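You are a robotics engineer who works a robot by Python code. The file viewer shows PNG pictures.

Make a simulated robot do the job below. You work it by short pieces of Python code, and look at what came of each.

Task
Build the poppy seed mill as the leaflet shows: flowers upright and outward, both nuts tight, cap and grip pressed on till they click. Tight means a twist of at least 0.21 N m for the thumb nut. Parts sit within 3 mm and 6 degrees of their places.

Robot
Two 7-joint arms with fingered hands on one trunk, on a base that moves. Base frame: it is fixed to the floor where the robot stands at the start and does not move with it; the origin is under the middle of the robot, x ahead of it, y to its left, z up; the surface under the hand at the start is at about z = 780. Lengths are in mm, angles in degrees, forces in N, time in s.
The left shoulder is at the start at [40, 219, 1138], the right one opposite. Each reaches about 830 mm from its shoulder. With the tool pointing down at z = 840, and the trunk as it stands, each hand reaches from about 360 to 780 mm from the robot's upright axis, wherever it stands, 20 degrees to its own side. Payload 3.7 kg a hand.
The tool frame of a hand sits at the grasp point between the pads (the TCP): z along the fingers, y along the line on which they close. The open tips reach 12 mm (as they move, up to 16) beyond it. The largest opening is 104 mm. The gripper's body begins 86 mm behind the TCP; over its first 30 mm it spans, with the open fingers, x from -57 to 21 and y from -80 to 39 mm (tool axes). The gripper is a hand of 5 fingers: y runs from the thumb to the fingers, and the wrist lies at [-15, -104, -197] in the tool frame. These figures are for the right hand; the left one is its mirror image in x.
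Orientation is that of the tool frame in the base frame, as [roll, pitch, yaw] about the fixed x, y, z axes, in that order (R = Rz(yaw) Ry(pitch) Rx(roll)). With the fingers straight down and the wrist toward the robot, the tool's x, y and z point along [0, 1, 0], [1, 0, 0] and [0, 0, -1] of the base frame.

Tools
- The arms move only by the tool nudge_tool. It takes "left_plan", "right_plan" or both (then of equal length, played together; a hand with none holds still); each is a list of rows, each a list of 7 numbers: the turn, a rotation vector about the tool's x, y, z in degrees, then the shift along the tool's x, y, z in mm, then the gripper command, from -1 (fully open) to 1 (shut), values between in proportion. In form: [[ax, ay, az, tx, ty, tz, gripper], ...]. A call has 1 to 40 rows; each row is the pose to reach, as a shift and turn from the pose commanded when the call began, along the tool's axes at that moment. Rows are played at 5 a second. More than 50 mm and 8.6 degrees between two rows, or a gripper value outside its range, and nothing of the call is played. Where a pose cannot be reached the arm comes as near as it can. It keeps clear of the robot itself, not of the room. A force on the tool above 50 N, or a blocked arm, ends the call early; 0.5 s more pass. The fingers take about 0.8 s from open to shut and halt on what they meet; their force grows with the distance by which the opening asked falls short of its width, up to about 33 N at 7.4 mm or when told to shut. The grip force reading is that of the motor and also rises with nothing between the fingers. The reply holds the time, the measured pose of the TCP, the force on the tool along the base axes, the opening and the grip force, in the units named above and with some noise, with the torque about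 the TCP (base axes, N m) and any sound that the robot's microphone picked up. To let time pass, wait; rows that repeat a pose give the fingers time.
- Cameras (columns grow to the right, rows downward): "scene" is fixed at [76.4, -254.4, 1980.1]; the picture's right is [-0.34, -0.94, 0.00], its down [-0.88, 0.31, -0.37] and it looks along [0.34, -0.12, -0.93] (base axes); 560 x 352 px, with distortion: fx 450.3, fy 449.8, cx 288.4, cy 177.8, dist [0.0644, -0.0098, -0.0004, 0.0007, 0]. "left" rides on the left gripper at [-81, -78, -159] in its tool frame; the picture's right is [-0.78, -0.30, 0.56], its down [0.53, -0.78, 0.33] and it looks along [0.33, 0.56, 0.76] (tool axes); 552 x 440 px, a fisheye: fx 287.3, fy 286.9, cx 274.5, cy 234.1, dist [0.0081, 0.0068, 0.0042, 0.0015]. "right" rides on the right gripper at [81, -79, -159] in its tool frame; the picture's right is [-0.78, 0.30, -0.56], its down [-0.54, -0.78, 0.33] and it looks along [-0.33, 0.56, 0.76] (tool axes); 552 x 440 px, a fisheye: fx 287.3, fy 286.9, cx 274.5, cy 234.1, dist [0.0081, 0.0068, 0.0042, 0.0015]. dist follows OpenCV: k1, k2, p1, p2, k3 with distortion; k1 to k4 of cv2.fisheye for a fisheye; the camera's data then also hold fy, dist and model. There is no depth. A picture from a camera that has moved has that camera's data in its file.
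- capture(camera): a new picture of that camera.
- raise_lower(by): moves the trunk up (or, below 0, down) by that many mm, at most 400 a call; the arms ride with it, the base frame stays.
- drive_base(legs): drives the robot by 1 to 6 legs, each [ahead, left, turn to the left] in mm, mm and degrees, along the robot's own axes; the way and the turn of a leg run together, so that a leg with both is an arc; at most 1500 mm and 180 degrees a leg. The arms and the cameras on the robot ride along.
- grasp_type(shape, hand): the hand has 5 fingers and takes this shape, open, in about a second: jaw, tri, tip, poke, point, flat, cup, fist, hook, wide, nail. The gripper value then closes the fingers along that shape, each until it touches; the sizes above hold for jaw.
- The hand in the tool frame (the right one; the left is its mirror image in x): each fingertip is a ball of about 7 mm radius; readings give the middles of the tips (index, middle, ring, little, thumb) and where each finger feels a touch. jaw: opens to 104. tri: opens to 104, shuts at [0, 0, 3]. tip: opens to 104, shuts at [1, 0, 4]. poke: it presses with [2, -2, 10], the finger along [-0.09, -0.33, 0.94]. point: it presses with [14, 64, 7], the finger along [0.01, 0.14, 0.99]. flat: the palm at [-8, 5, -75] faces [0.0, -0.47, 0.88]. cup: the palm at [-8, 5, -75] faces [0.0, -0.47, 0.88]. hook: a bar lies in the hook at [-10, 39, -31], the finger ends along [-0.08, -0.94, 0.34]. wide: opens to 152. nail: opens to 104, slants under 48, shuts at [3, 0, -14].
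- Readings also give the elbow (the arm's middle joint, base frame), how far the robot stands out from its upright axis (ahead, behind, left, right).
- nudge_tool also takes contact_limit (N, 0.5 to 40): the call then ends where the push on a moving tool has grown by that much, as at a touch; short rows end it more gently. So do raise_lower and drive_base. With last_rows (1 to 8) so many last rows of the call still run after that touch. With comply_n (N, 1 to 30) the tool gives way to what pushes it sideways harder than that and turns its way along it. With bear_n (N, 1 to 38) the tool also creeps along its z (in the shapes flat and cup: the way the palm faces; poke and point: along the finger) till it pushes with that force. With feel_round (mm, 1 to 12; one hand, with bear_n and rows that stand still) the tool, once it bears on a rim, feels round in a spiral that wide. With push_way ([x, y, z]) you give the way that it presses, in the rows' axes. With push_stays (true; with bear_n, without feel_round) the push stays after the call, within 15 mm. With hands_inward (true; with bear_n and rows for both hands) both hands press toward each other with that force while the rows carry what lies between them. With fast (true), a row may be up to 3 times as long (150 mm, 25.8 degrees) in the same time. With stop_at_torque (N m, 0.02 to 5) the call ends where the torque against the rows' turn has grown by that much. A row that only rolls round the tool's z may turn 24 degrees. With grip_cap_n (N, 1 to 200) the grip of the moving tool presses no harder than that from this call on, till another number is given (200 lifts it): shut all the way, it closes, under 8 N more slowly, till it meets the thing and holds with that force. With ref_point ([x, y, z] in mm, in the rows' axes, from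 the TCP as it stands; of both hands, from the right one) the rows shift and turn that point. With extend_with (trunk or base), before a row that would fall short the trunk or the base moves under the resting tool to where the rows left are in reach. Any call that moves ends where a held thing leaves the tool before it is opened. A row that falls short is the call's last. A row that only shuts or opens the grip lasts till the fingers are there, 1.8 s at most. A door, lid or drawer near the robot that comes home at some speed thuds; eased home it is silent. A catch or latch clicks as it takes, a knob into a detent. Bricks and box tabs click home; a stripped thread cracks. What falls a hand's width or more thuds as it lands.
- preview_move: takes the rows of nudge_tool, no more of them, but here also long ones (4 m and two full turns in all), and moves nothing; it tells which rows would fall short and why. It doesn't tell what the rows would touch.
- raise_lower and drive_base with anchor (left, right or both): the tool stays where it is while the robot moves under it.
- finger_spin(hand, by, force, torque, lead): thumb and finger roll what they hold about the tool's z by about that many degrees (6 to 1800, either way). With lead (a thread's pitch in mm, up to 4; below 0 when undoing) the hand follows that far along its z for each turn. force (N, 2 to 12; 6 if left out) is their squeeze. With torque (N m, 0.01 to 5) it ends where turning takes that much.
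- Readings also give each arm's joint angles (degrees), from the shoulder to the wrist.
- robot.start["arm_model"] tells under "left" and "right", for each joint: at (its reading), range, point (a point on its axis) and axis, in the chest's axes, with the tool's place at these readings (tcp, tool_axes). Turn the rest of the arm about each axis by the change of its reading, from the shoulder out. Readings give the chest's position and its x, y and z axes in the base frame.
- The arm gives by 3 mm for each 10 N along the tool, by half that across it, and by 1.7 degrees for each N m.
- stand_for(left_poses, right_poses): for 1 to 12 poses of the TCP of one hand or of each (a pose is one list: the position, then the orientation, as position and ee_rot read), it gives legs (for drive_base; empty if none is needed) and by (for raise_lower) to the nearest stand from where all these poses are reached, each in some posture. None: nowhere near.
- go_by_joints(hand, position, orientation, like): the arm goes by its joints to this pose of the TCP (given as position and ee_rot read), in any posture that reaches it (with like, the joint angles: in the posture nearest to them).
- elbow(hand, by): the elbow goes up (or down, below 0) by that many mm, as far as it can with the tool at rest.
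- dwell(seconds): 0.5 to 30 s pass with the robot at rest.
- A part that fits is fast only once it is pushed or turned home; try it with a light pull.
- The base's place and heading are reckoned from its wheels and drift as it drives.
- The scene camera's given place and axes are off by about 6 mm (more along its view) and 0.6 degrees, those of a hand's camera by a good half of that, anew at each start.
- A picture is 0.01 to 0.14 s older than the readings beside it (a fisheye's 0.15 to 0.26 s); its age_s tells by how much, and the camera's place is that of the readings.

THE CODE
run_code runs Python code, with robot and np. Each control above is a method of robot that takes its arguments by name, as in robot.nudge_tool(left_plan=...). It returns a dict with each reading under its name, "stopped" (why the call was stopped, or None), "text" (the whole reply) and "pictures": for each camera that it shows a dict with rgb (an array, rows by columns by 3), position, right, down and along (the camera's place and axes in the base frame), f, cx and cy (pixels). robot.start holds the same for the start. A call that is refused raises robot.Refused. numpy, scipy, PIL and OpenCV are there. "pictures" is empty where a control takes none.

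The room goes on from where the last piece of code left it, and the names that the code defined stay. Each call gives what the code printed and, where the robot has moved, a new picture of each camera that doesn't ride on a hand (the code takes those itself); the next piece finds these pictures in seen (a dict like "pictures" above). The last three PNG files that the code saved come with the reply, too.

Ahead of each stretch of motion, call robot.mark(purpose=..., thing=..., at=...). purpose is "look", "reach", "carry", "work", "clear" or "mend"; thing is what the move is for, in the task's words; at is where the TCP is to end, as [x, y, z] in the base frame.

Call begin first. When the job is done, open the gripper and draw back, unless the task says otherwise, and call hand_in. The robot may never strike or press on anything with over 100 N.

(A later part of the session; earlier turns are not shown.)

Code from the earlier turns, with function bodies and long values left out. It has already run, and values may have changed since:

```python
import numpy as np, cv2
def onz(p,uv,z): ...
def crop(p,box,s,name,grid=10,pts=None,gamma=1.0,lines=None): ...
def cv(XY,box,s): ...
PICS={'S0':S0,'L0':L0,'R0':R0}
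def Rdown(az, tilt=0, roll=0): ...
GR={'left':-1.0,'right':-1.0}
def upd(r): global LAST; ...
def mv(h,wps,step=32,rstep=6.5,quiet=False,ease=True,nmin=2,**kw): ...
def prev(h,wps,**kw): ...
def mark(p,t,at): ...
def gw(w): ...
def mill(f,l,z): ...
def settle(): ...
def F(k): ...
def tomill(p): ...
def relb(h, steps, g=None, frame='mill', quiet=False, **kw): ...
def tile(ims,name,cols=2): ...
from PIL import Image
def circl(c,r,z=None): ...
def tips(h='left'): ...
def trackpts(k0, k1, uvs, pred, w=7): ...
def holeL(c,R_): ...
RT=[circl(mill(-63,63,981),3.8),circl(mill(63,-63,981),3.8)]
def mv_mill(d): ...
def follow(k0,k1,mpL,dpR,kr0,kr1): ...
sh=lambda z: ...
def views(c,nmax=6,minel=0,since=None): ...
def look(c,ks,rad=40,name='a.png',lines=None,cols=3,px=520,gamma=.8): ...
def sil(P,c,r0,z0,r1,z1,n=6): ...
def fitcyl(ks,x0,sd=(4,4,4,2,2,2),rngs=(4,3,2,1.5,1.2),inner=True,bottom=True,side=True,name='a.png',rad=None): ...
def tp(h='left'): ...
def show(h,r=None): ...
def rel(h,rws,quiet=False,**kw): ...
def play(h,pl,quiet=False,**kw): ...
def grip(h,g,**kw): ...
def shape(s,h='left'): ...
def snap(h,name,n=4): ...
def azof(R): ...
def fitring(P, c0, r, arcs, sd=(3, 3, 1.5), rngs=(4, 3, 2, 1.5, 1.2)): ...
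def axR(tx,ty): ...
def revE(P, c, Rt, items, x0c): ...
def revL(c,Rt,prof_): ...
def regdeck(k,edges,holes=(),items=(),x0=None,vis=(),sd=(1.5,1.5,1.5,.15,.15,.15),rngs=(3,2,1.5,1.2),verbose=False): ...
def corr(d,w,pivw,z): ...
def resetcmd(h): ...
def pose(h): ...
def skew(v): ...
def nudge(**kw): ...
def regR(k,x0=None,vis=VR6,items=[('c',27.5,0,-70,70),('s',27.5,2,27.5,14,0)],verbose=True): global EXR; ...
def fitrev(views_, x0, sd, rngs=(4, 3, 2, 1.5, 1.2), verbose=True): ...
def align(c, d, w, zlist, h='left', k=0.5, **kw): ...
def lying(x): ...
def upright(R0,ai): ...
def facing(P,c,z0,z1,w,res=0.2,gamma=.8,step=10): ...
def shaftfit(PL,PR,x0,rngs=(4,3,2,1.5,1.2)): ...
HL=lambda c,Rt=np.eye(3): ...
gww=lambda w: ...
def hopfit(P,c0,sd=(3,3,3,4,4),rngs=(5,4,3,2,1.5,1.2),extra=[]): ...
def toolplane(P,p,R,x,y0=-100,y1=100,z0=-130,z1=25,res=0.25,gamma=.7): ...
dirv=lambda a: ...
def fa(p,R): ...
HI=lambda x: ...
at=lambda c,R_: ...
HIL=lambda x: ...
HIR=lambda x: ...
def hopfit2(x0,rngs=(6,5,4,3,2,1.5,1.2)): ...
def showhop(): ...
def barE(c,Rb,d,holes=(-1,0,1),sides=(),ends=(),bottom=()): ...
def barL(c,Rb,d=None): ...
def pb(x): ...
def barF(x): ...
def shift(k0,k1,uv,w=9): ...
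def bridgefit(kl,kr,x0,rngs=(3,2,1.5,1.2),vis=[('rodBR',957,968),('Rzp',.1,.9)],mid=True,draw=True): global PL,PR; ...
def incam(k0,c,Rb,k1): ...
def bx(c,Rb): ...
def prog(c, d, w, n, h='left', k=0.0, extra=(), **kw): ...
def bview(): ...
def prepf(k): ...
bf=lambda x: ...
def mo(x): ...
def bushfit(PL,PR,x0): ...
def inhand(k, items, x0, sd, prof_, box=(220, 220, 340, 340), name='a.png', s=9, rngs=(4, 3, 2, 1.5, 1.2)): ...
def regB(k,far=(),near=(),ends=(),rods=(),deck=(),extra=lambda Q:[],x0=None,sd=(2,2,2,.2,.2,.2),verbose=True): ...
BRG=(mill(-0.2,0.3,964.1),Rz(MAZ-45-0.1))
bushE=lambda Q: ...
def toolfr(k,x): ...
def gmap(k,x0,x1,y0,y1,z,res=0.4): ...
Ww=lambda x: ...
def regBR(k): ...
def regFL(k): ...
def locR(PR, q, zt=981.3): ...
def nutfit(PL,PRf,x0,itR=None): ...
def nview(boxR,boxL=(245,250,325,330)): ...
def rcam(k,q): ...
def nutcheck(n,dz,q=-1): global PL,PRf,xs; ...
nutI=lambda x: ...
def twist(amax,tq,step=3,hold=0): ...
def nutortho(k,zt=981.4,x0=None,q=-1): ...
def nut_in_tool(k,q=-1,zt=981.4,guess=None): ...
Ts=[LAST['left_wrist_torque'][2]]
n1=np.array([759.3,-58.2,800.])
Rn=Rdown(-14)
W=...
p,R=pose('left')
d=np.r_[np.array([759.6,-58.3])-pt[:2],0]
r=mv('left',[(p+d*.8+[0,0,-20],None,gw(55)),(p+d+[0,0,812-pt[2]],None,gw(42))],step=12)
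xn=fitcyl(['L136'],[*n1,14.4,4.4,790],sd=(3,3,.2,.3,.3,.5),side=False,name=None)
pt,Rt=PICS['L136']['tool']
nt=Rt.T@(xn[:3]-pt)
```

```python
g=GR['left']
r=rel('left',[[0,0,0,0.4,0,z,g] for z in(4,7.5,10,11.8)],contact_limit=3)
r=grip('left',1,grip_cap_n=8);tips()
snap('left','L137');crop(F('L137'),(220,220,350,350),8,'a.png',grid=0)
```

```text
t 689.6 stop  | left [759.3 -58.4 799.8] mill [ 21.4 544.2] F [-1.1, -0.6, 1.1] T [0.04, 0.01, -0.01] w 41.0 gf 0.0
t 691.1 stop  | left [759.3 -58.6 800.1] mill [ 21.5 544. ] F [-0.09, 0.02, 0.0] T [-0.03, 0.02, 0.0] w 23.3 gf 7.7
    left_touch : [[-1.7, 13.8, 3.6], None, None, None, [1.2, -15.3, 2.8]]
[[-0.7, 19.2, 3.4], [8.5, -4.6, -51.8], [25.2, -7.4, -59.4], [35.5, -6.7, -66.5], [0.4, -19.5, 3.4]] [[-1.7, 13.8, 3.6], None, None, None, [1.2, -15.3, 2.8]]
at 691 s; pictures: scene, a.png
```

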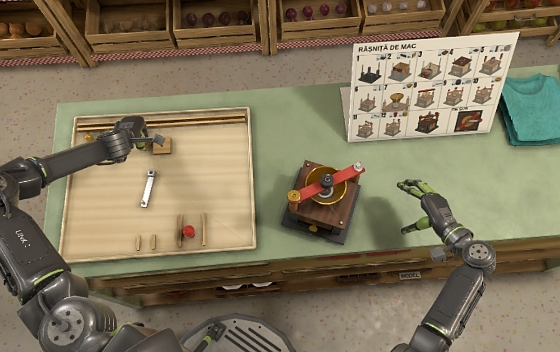

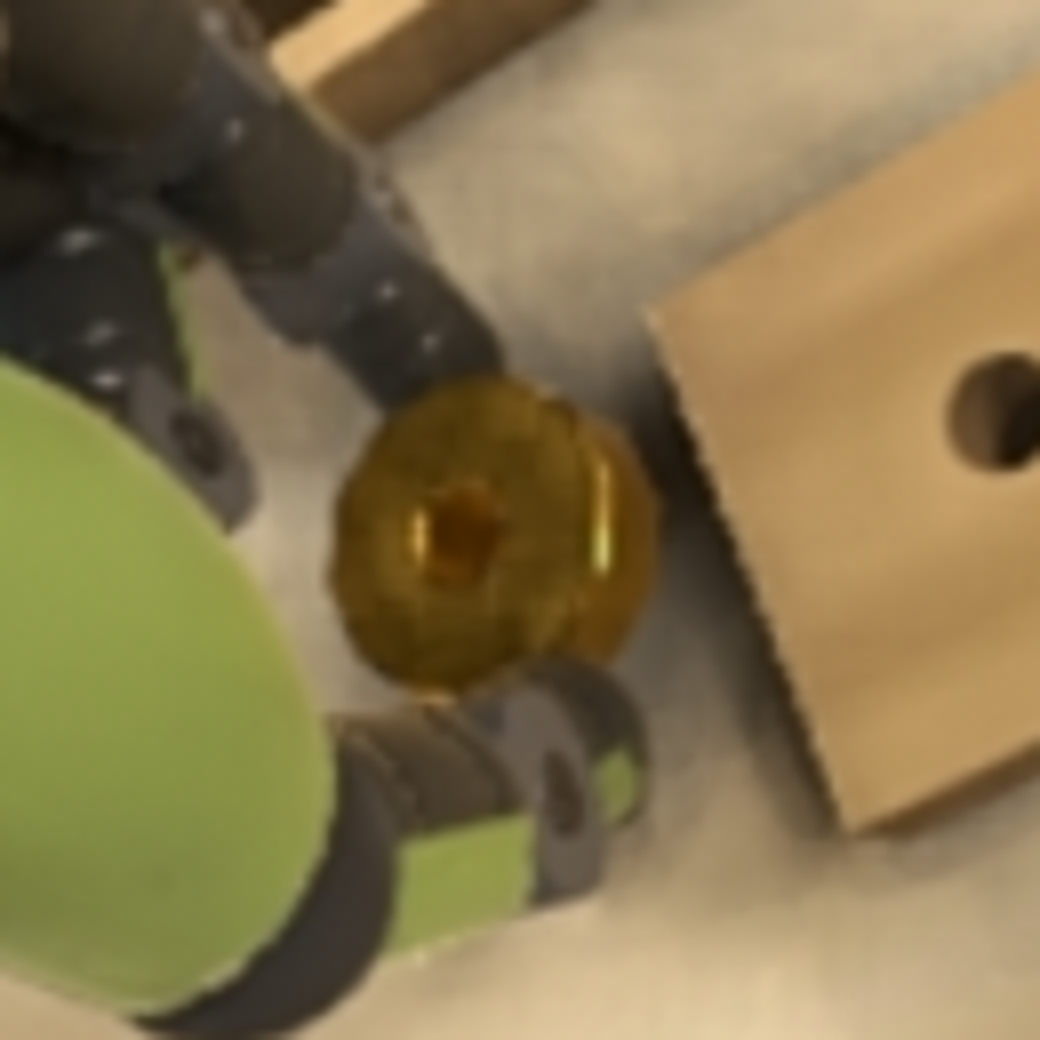

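```python
p,R=pose('left');Rm=Rdown(-30);T_=mill(63,-63,991)-Rm@np.array([0,-0.5,14])
mark('carry','thumb nut',mill(63,-63,986))
W=[(p+[0,0,12],None,None),(p+[-4,-4,55],None,None),([670,-210,980],Rdown(-18),None),([515,-450,1050],Rdown(-27),None),(T_+[8,5,36],Rm,None),(T_+[0,0,14],Rm,None),(T_,Rm,None)]
r=prev('left',W,step=28)
if 'every row' in r['text']:
    r=mv('left',W,step=28);settle();snap('left','L138');snap('right','R138');show('left');tips()
    PRf,sBR=locR(rcam('R138',0),1);PL=regBR('L138')
    crop(PRf,(150,50,240,130),11,'b.png',grid=0,gamma=0.7,lines=RT)
    crop(PL,(150,170,450,440),4,'a.png',grid=0,gamma=0.8,lines=barL(*BRG)+RT)
```

```text
32 every row is in reach
left fingertips at the last pose, as now bent (base frame): [[437.0, -574.0, 1001.0], [421.0, -554.0, 1057.0], [427.0, -539.0, 1065.0], [432.0, -529.0, 1071.0], [403.0, -554.0, 1002.0]]
t 698.6 stop  | left [ 420.9 -564.5 1005.5] mill [ 63.  -63.2] F [-0.2, 0.7, -1.1] T [0.0, -0.01, 0.02] w 22.7 gf 8.0
    left_touch : [[-1.0, 14.2, 4.3], None, None, None, [0.6, -14.9, 3.3]]
t 699.2 stop  | left [ 420.9 -564.6 1005.5] mill [ 63.2 -63.3] F [-0.07, 0.5, -0.61] T [0.01, 0.02, 0.01] w 22.7 gf 8.3
    left_touch : [[-1.0, 14.0, 3.6], None, None, None, [1.2, -15.5, 2.4]]
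[[-1.0, 17.6, 4.4], [9.0, -2.3, -58.2], [24.8, -5.3, -65.9], [37.2, -5.1, -70.4], [-0.2, -20.8, 3.1]] [[-1.0, 14.0, 3.6], None, None, None, [1.2, -15.5, 2.4]]
x [-0.88 -0.91] sd [0.26 0.2 ]
  edge res ['0.2/0.1/8', '-0.3/0.6/7', '0.2/0.3/8', '0.3/0.2/3', '0.3/0.4/5']
x [1.41 0.59 2.77 0.04 0.09 0.04] sd [0.67 0.71 0.52 0.18 0.16 0.1 ]
  edge res ['0.2/0.2/9', '-0.4/0.7/10', '0.0/0.2/10', '-0.2/0.1/10', '0.3/0.2/10', '0.2/0.2/5', '0.1/0.2/11', '0.1/0.4/14', '-0.1/0.3/8']
at 699 s; pictures: scene, b.png, a.png
```

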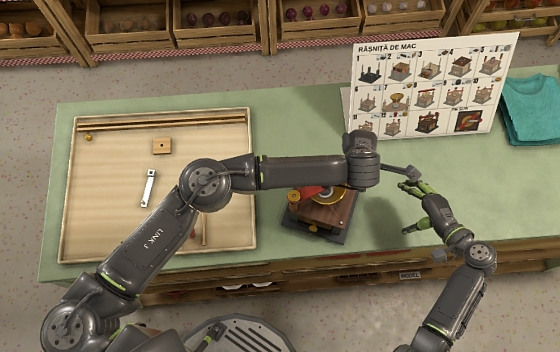

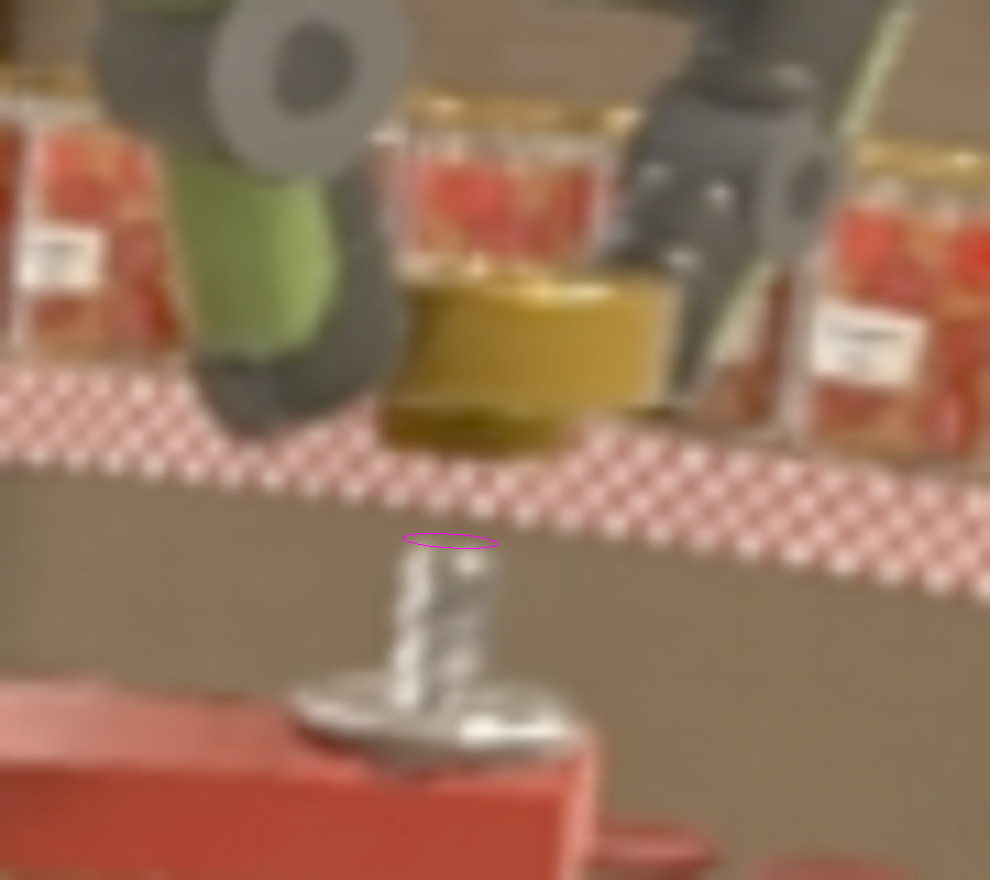

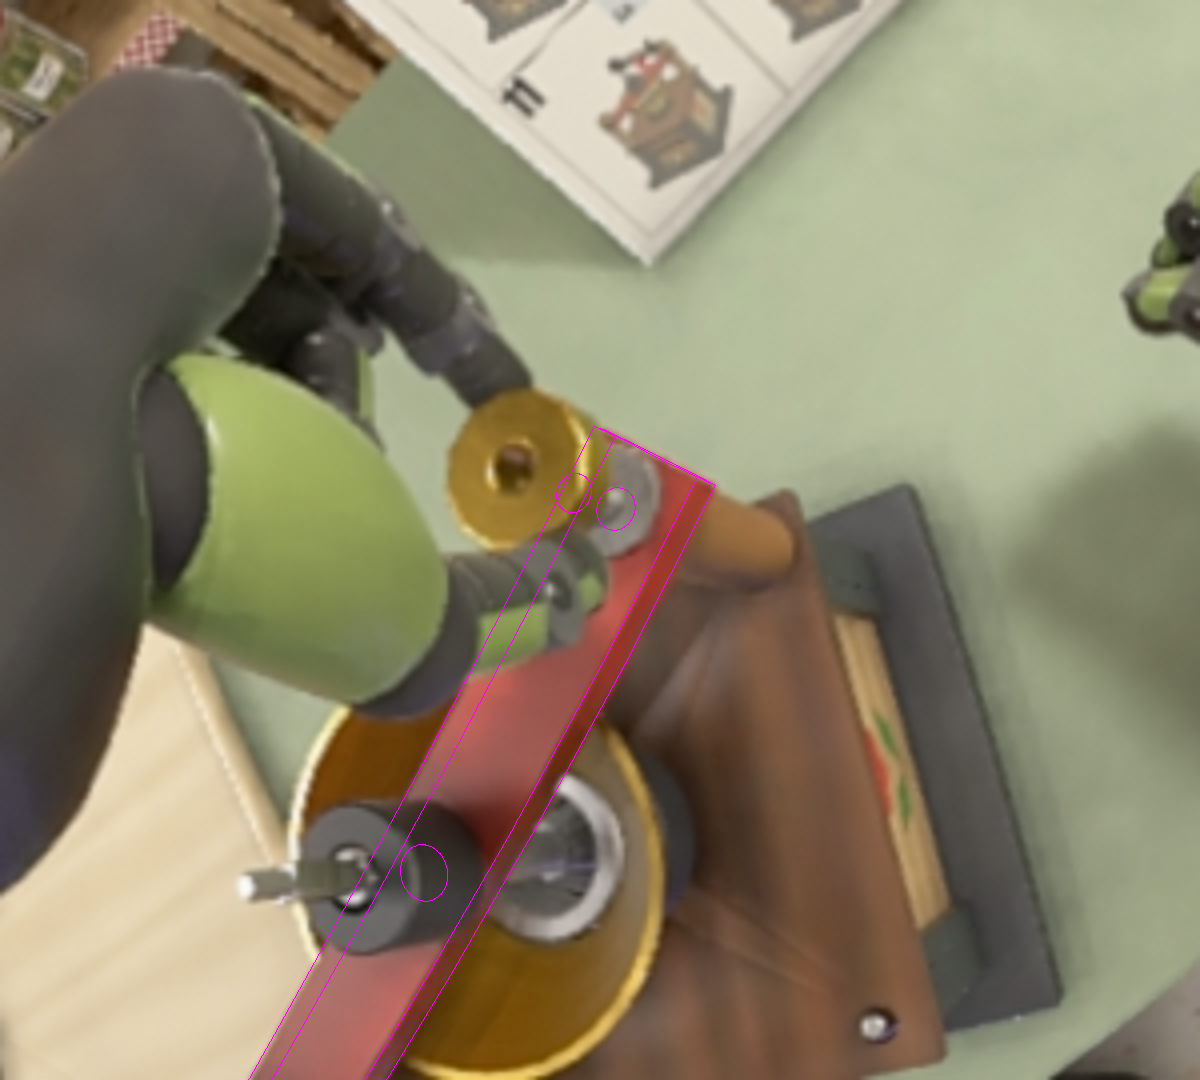

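```python
c0=onz(PL,cv((513,468),(150,170),4),1003);print(tomill(c0))
xs=nutfit(PL,PRf,[*tomill(c0)[:2],989,0,0,8.2]);nview((165,60,220,125))
```

```text
[  63.36  -63.78 1003.  ]
x [ 63.83 -64.08 988.46  -4.38  -0.37   8.06] sd [0.23 0.21 0.15 0.89 0.87 0.52]
  edge res ['-0.1/0.6/20', '-0.1/0.7/12', '-0.3/0.3/8', '0.0/0.5/12', '-0.1/0.2/10', '-0.0/0.0/8', '0.9/0.4/8', '-0.1/0.5/7']
at 699 s; pictures: a.png
```

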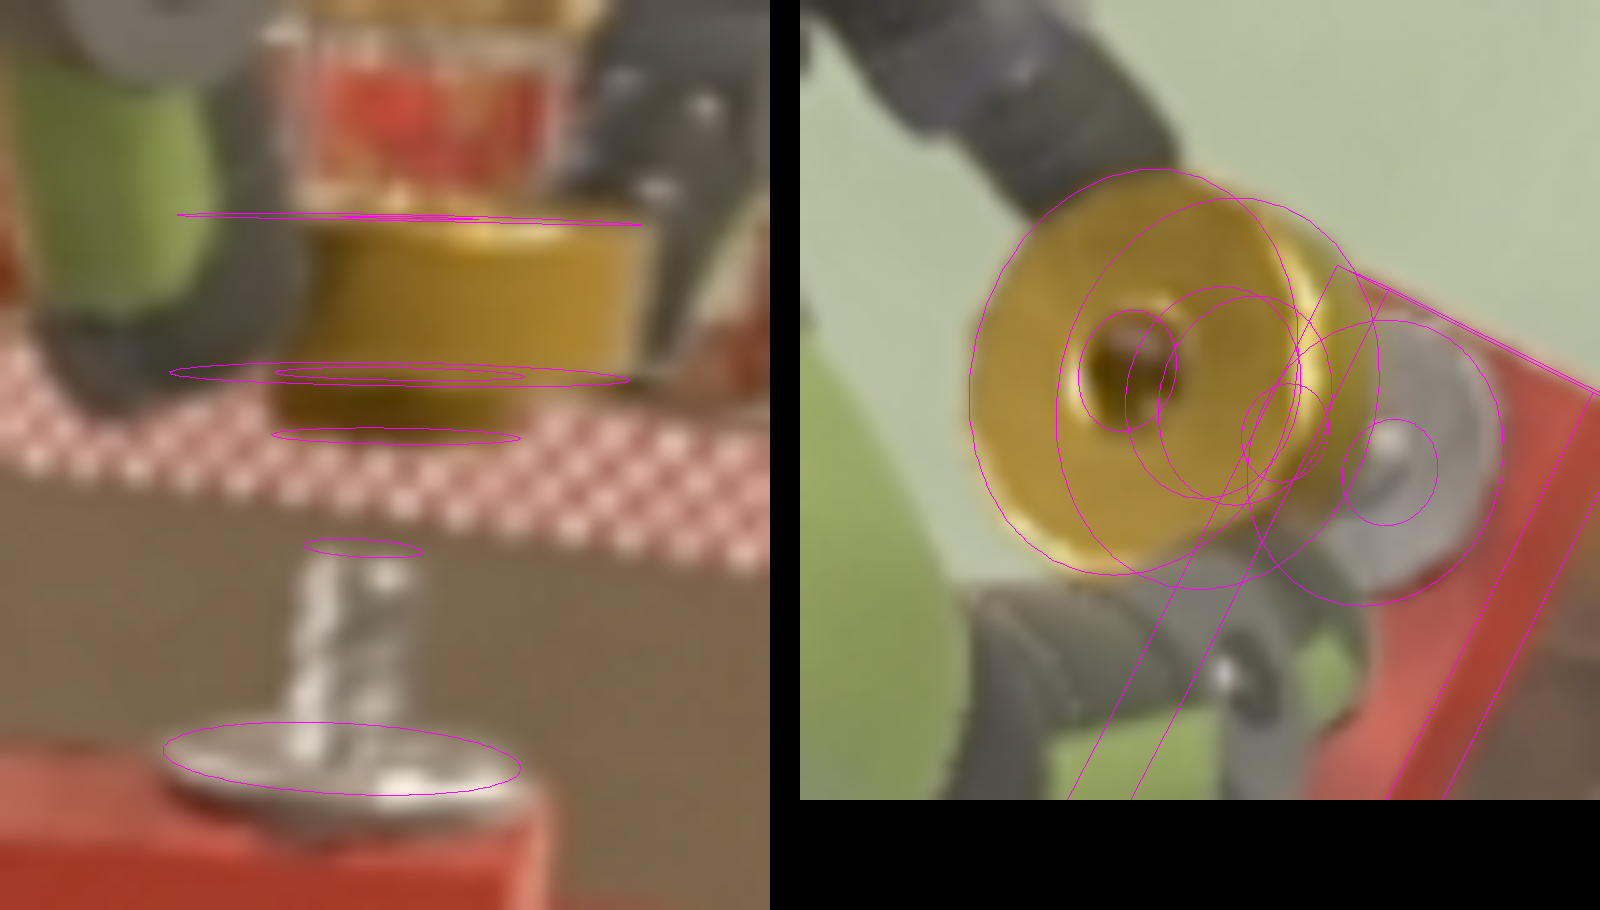

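```python
nI=lambda x:[('c',14.3,-0.5,60,280,24),('c',14.3,-9.6,0,70,10),('c',13.8,0,-30,50,10)]
for k in('L137','L138','L116','L117'):
    inhand(k,nI,[0,0,0,0,0],[3,3,.3,5,5],lambda x:[(14.4,0),(4.4,0),(14.4,-10)],box=(245,255,315,320),s=10,name=k+'.png')
tile([Image.open(k+'.png') for k in('L137','L138','L116','L117')],'a.png',2)
import os
for k in('L137','L138','L116','L117'): os.remove(k+'.png')
```

```text
x [ 0.3   0.25 -0.05  1.18  0.54] sd [0.18 0.21 0.29 1.26 1.1 ]
  edge res ['0.1/0.3/24', '0.2/0.4/10', '-0.0/0.3/10']
x [ 0.34 -0.44  0.01 -3.63 -2.73] sd [0.17 0.22 0.29 1.55 0.9 ]
  edge res ['-0.1/0.5/24', '-0.0/0.5/10', '0.1/0.4/10']
x [-0.35  1.16 -0.13 -1.17 -0.42] sd [0.19 0.22 0.29 1.38 1.23]
  edge res ['0.1/0.4/24', '0.7/0.3/10', '0.1/0.6/10']
x [-0.64  1.3  -0.1  -0.73  8.18] sd [0.19 0.2  0.29 1.24 1.4 ]
  edge res ['0.3/0.5/24', '0.1/0.3/10', '0.1/0.3/10']
at 699 s; pictures: a.png
```

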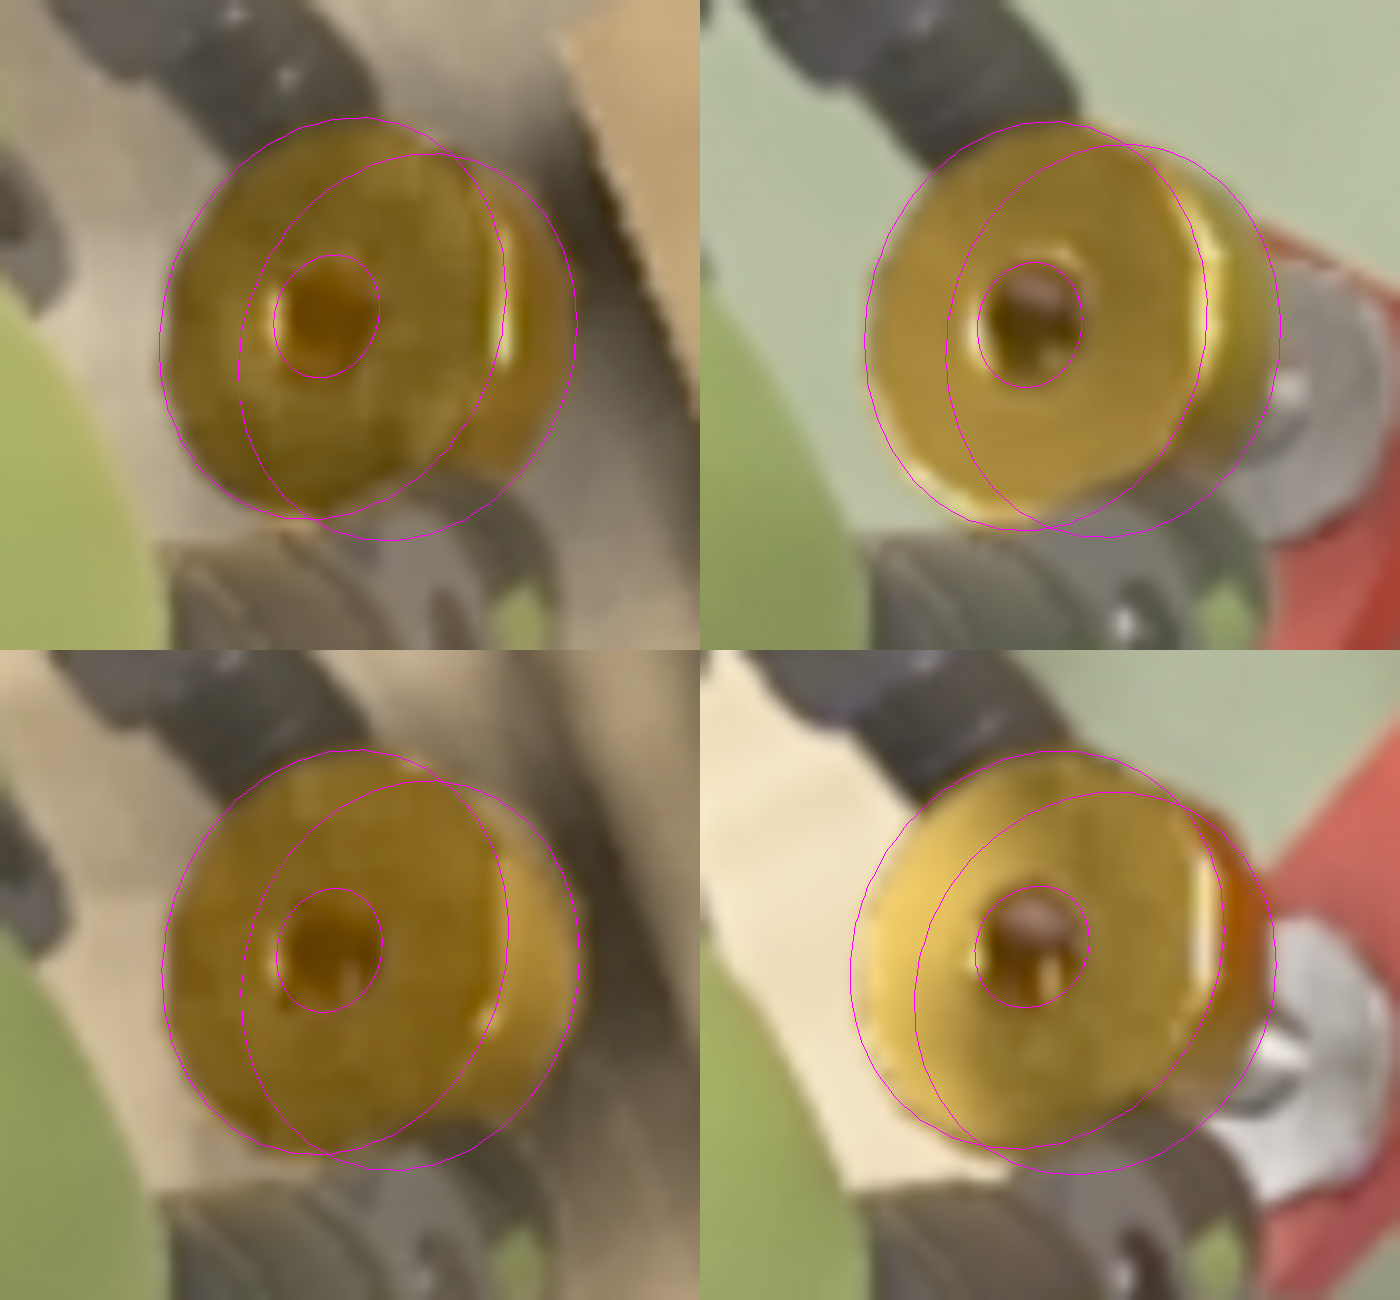

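```python
r=relb('left',[[-0.7,1.1,z] for z in(-2,-4,-5.5,-7,-8.5,-10,-11.5,-13,-14,-15,-16,-17,-18)],contact_limit=2)
settle();snap('left','L139');snap('right','R139');show('left');tips()
def nutcheckB(n,z):
    global PRf,PL,xs
    PRf=rcam('R%d'%n,1);PL=regBR('L%d'%n)
    xs=nutfit(PL,PRf,[63,-63,z,0,0,8.2]);nview((165,65,220,125))
nutcheckB(139,988.5+tp('left')[0][2]-1005.5)
```

```text
t 702.1 stop stopped in row 12 (left hand): the force on the tool changed by as muc | left [ 421.8 -563.6  987.8] mill [ 63.2 -61.9] F [0.9, -1.5, -0.6] T [0.0, 0.01, 0.0] w 22.5 gf 8.1
    left_touch : [[-1.5, 15.1, 4.1], None, None, None, [-0.1, -14.5, 2.9]]
t 702.6 stop  | left [ 421.8 -563.6  987.9] mill [ 63.3 -61.9] F [1.24, -1.42, -1.79] T [0.01, 0.0, 0.02] w 22.5 gf 7.5
    left_touch : [[-1.5, 14.1, 3.1], None, None, None, [-0.8, -14.6, 2.5]]
[[-0.7, 18.2, 4.0], [9.0, -2.3, -58.2], [24.8, -5.3, -65.9], [37.2, -5.1, -70.4], [-1.3, -19.7, 3.0]] [[-1.5, 14.1, 3.1], None, None, None, [-0.8, -14.6, 2.5]]
x [ 0.96  0.38  1.4   0.03 -0.02  0.13] sd [0.62 0.67 0.48 0.18 0.15 0.09]
  edge res ['0.2/0.2/9', '0.1/0.3/10', '-0.1/0.2/8', '-0.1/0.1/10', '0.0/0.2/10', '0.3/0.5/5', '0.1/0.4/14', '0.4/0.7/12', '-0.1/0.3/8']
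x [ 65.69 -61.51 970.39  -1.76  -3.36   7.44] sd [0.26 0.24 0.19 1.06 1.01 0.57]
  edge res ['-0.1/0.4/20', '-0.1/0.3/12', '-0.3/0.3/7', '0.1/0.2/7', '-0.3/0.8/9', '0.2/0.5/8', '0.4/0.4/8', '-0.3/0.6/7']
at 703 s; pictures: scene, a.png
```

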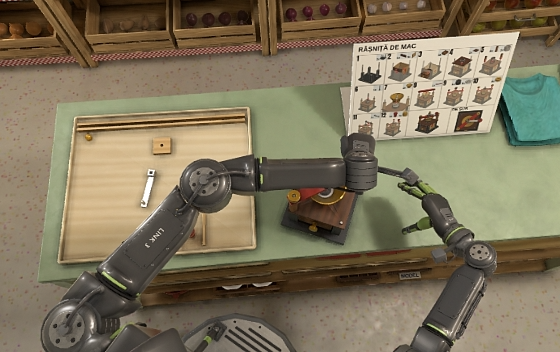

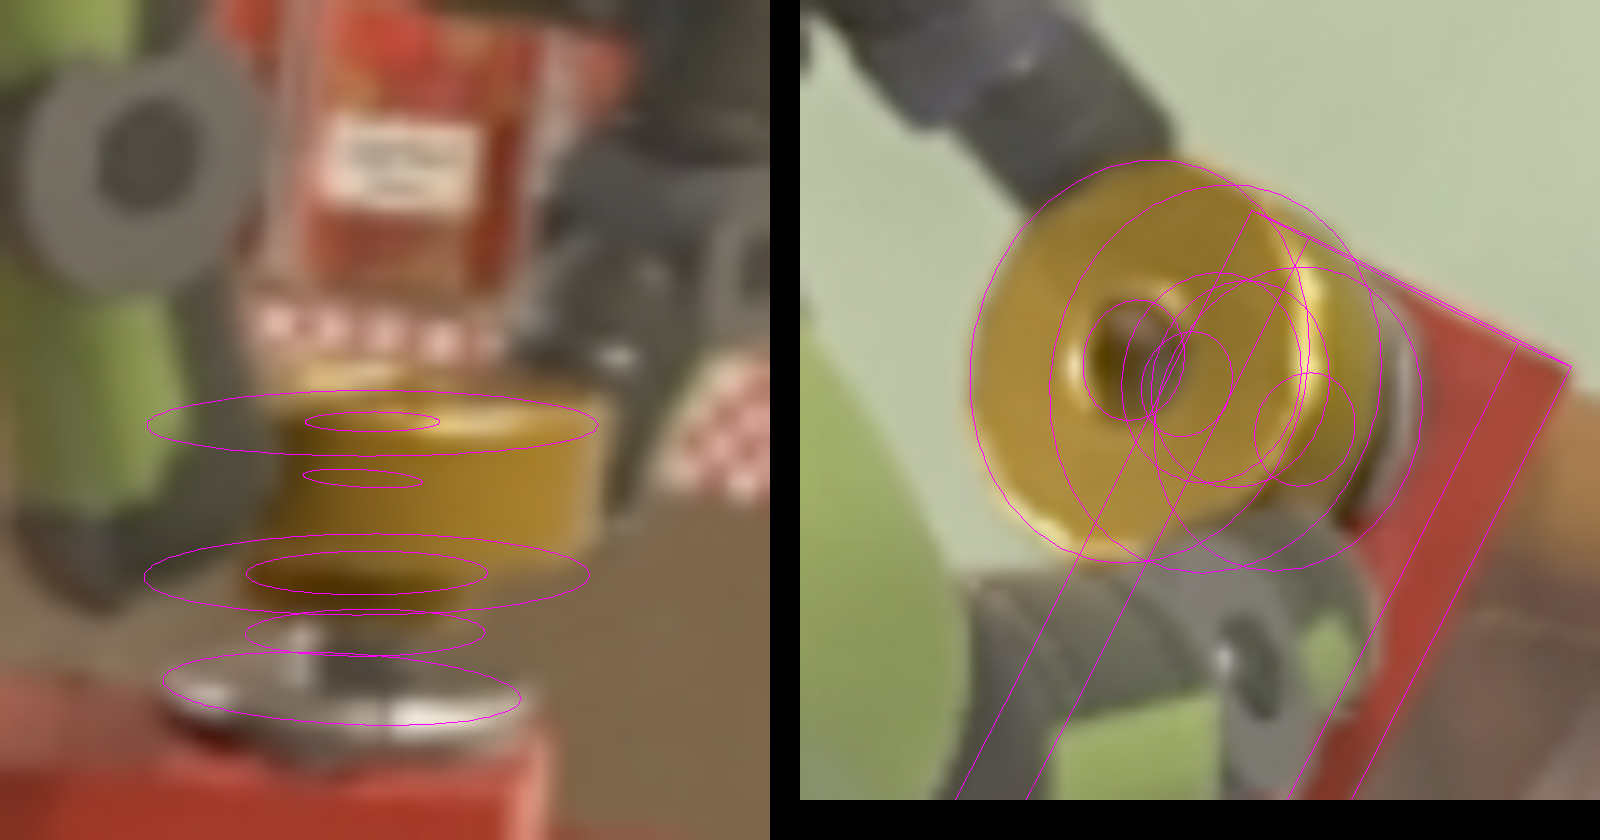

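```python
mark('work','thumb nut',tp('left')[0]+[0,0,-5])
r=upd(robot.finger_spin(hand='left',by=1050,force=6,torque=0.1,lead=1.25));resetcmd('left')
snap('left','L140');snap('right','R140');show('left');tips();print(r['stopped'])
tile([crop(rcam(k,1),(165,75,220,120),12,None,grid=0,lines=[circl(mill(63,-63,z),r_) for z,r_ in((967.2,8.2),(971.2,14.4),(981.2,14.4))]) for k in('R139','R140')],'a.png',2)
```

```text
t 760.0 stop  | left [ 421.  -563.1  985.1] mill [ 62.3 -62.1] F [0.0, -0.8, 0.1] T [0.03, 0.0, 0.02] w 30.9 gf 0.0
    fingers rolled : 1048.0
    strokes : 29
[[-0.3, 24.1, 4.4], [8.9, -2.6, -50.9], [24.4, -6.5, -59.6], [36.9, -6.3, -65.3], [-1.0, -24.2, 3.1]] None
None
at 760 s; pictures: scene, a.png
```

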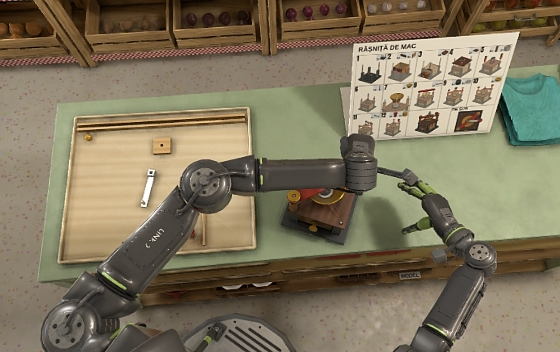

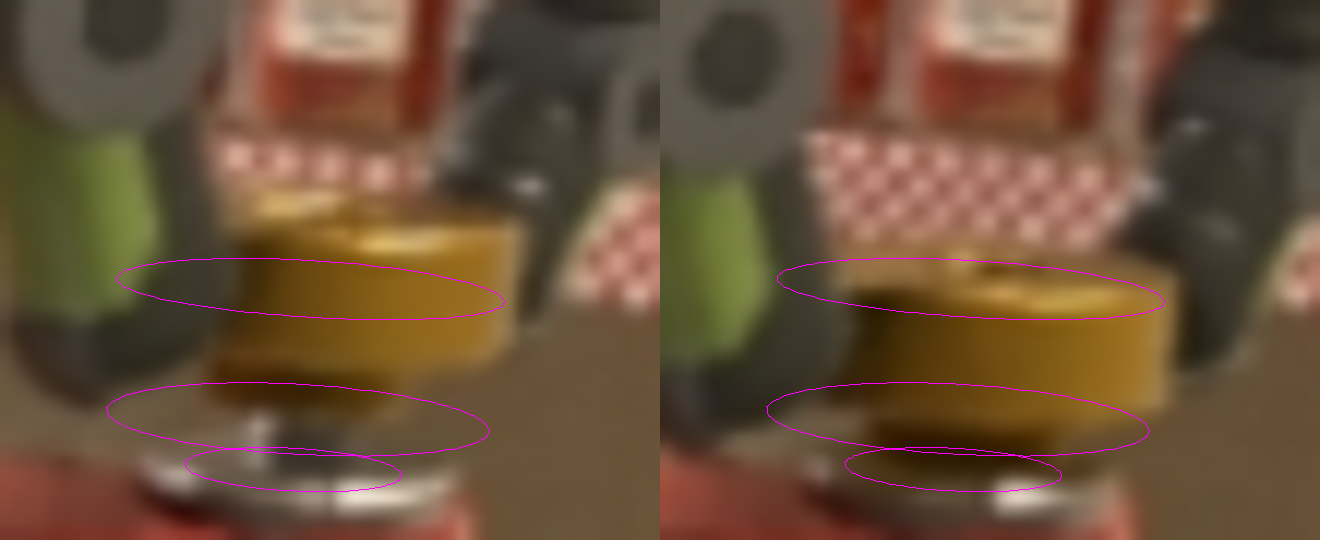

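```python
r=upd(robot.finger_spin(hand='left',by=500,force=6,torque=0.1,lead=1.25));resetcmd('left')
snap('left','L141');snap('right','R141');show('left');tips();print(r['stopped'])
tile([crop(rcam(k,1),(165,75,220,120),12,None,grid=0,lines=[circl(mill(63,-63,z),r_) for z,r_ in((967.2,8.2),(971.2,14.4),(981.2,14.4))]) for k in('R140','R141')],'a.png',2)
tile([nutortho(k,zt=zt,q=1) for k,zt in(('L140',983),('L141',981.4))]+[nutortho('L121')],'b.png',3)
```

```text
t 798.2 stop the twist at the wrist rose to the torque asked for | left [ 420.9 -563.4  988.5] mill [ 62.4 -62.4] F [-0.03, -0.04, -0.06] T [0.02, 0.0, 0.01] w 27.0 gf 0.0
    fingers rolled : 355.0
    strokes : 12
[[-0.5, 21.6, 3.9], [7.5, -3.9, -48.9], [25.0, -6.6, -59.0], [37.3, -7.6, -64.9], [-1.7, -22.0, 3.1]] None
the twist at the wrist rose to the torque asked for
L140 corner az mod 30: 23.0 amp 0.19 tool [-0.2  1.1  2. ] hand az -29.7
L141 corner az mod 30: 14.2 amp 0.11 tool [0.4 2.9 7.1] hand az -51.4
L121 corner az mod 30: 6.6 amp 0.22 tool [-0.2  2.5 -0.9] hand az -12.1
at 798 s; pictures: scene, a.png, b.png
```

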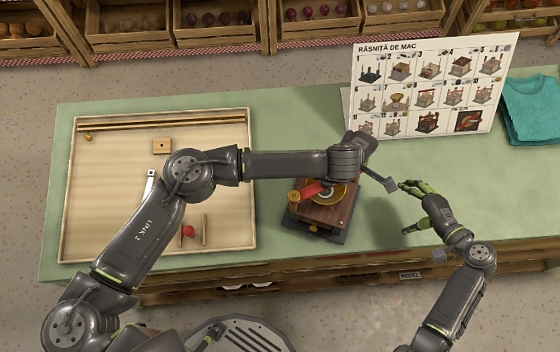

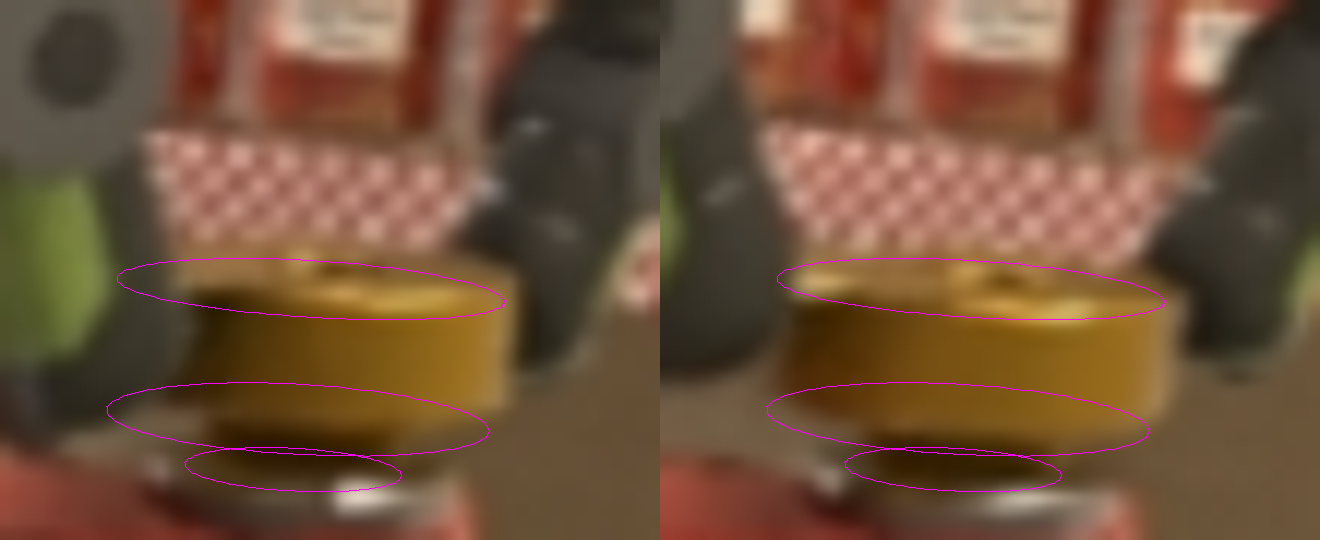

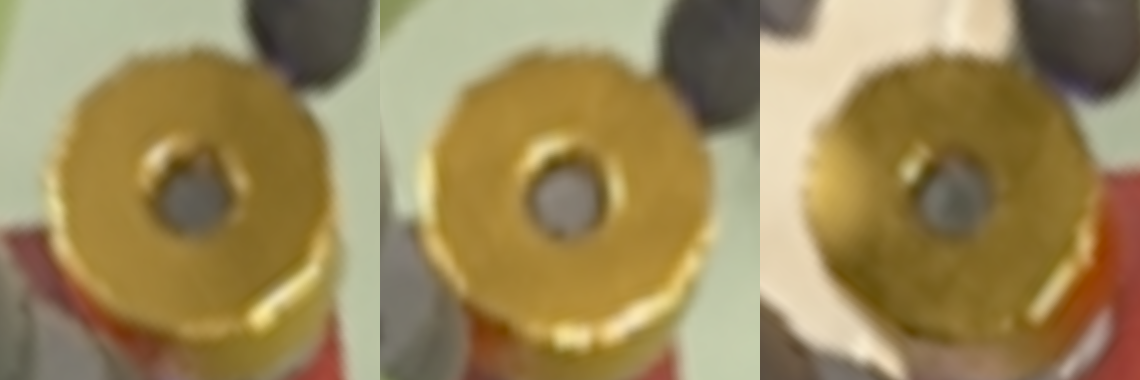

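```python
GR['left']=gw(31);p,R=pose('left');mark('work','thumb nut',mill(63,-63,980.5))
r=mv('left',[(p+[0,0,1],None,gw(42)),(mill(63,-63,1001),Rdown(-34),gw(70))],step=8,rstep=7)
r=shape('tri');settle();snap('left','L142');snap('right','R142');show('left');tips()
xi=nut_in_tool('L142',q=1,zt=981.6,guess=np.array([0,2,0]));print(azof(tp('left')[1]))
crop(rcam('R142',1),(150,50,240,130),10,'b.png',grid=0)
```

```text
t 799.5 stop  | left [ 421.7 -563.  1001.6] mill [ 62.8 -61.6] F [0.0, -0.1, 0.3] T [0.01, 0.01, -0.02] w 73.3 gf 0.1
t 801.2 stop  | left [ 421.3 -562.7 1001.5] mill [ 62.3 -61.6] F [0.19, 0.37, 0.25] T [0.03, -0.02, 0.02] w 97.4 gf 0.1
[[-8.9, 58.9, 2.9], [9.2, 59.2, 4.0], [24.6, -7.3, -54.2], [35.9, -8.3, -61.6], [-0.4, -59.4, 1.8]] None
x [ 0.48  2.47 19.92 -0.03 -0.03] sd [0.22 0.23 0.3  0.3  0.3 ]
  edge res ['-0.0/0.6/20', '-0.4/0.4/12']
-33.9809464001029
at 806 s; pictures: scene, a.png, b.png
```

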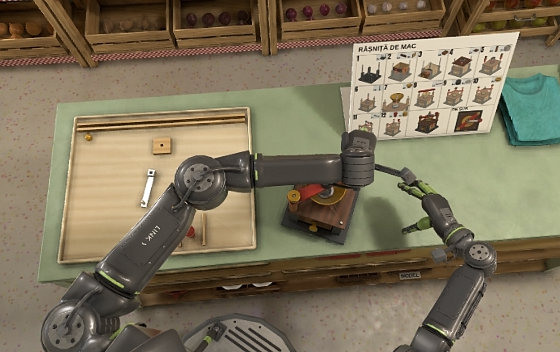

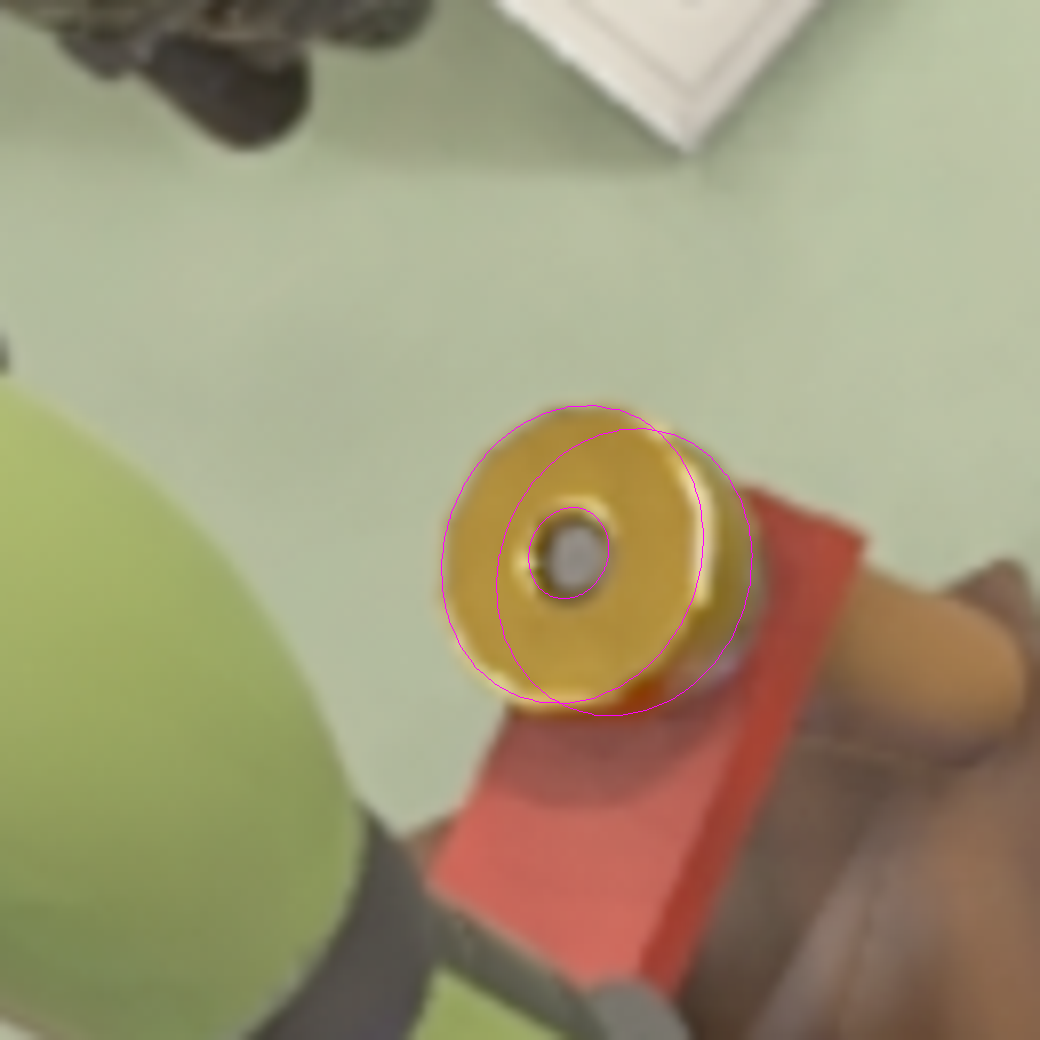

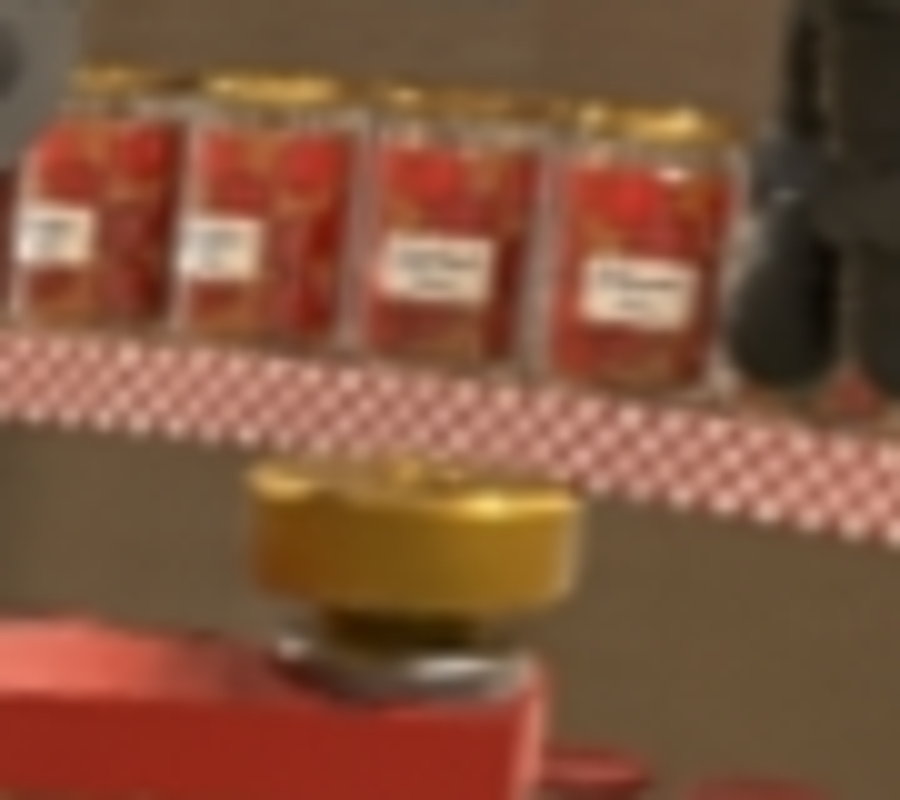

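```python
r=rel('left',[[0,0,0,-0.6,0.3,2,gw(75)],[0,0,0,-0.6,0.3,6,gw(55)],[0,0,0,-0.6,0.3,11,gw(44)],[0,0,0,-0.6,0.3,16,gw(40)],[0,0,0,-0.6,0.3,20.3,gw(40)]],contact_limit=4)
settle();snap('left','L143');snap('right','R143')
xi=inhand('L143',lambda x:[('c',14.3,-0.5,70,280,20),('c',4.4,0,-170,170,12)],[0.5,1.5,-1.5,0,0],[3,3,.3,.3,.3],lambda x:[(14.4,0),(4.4,0),(14.4,-10)],box=(220,220,350,350),s=8)
crop(rcam('R143',1),(150,60,230,130),10,'b.png',grid=0)
if abs(xi[0]-0.6)<1.3 and abs(xi[1]-1.8)<2:
    r=grip('left',1,grip_cap_n=17);tips()
    if abs(LAST['left_touch'][4][0])<2.5:
        r=twist(32,0.31,step=4)
        Ts=[LAST['left_wrist_torque'][2]];settle();Ts.append(LAST['left_wrist_torque'][2]);print(Ts);show('left')
        snap('left','L144');nutortho('L144',q=1,x0=np.array([-1,2,-1.5]));crop(F('L144'),(220,220,350,350),8,'a.png',grid=0)
```

```text
t 809.5 stop  | left [ 420.8 -564.5  981.4] mill [ 63.  -63.3] F [-0.3, -0.7, 0.1] T [0.02, 0.01, -0.02] w 39.8 gf 0.0
x [ 1.59  1.63 -1.51 -0.07  0.01] sd [0.22 0.22 0.3  0.3  0.3 ]
  edge res ['-0.0/0.6/19', '-0.1/0.3/12']
t 811.5 stop  | left [ 420.7 -564.5  980.9] mill [ 62.9 -63.3] F [0.09, -0.24, -0.05] T [0.03, -0.01, -0.02] w 20.9 gf 16.7
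    left_touch : [[-5.6, 13.4, 4.8], [5.9, 13.1, 2.6], None, None, [0.0, -13.7, 3.5]]
[[-8.5, 17.1, 3.9], [10.4, 17.2, 3.3], [24.2, -6.5, -60.2], [35.3, -7.9, -66.2], [0.5, -19.5, 2.8]] [[-5.6, 13.4, 4.8], [5.9, 13.1, 2.6], None, None, [0.0, -13.7, 3.5]]
t 814.4 stop  | left [ 420.  -565.1  978.9] mill [ 62.7 -64.2] F [-1.7, -2.7, -0.1] T [0.0, 0.0, 0.27] w 18.7 gf 17.4
    left_touch : [[-6.8, 10.6, 4.9], [8.8, 12.0, 3.7], None, None, [-2.1, -12.9, 2.9]]
None
[[-10.1, 14.9, 4.7], [9.2, 16.2, 3.7], [25.3, -4.5, -65.0], [36.5, -5.7, -70.9], [-2.9, -18.1, 3.1]] [[-6.8, 10.6, 4.9], [8.8, 12.0, 3.7], None, None, [-2.1, -12.9, 2.9]]
turned 31.416036922321965 az -65.36485896174754
[0.27, 0.26]
t 814.9 stop  | left [ 420.3 -564.1  980. ] mill [ 62.4 -63.3] F [-3.33, -2.16, 0.04] T [-0.03, -0.03, 0.26] w 19.3 gf 16.6
    left_touch : [[-6.7, 10.7, 3.9], [8.1, 13.2, 3.7], None, None, [0.1, -14.0, 3.1]]
L144 corner az mod 30: 5.6 amp 0.30 tool [ 2.9  1.8 -1.7] hand az -65.6
at 815 s; pictures: scene, b.png, a.png
```

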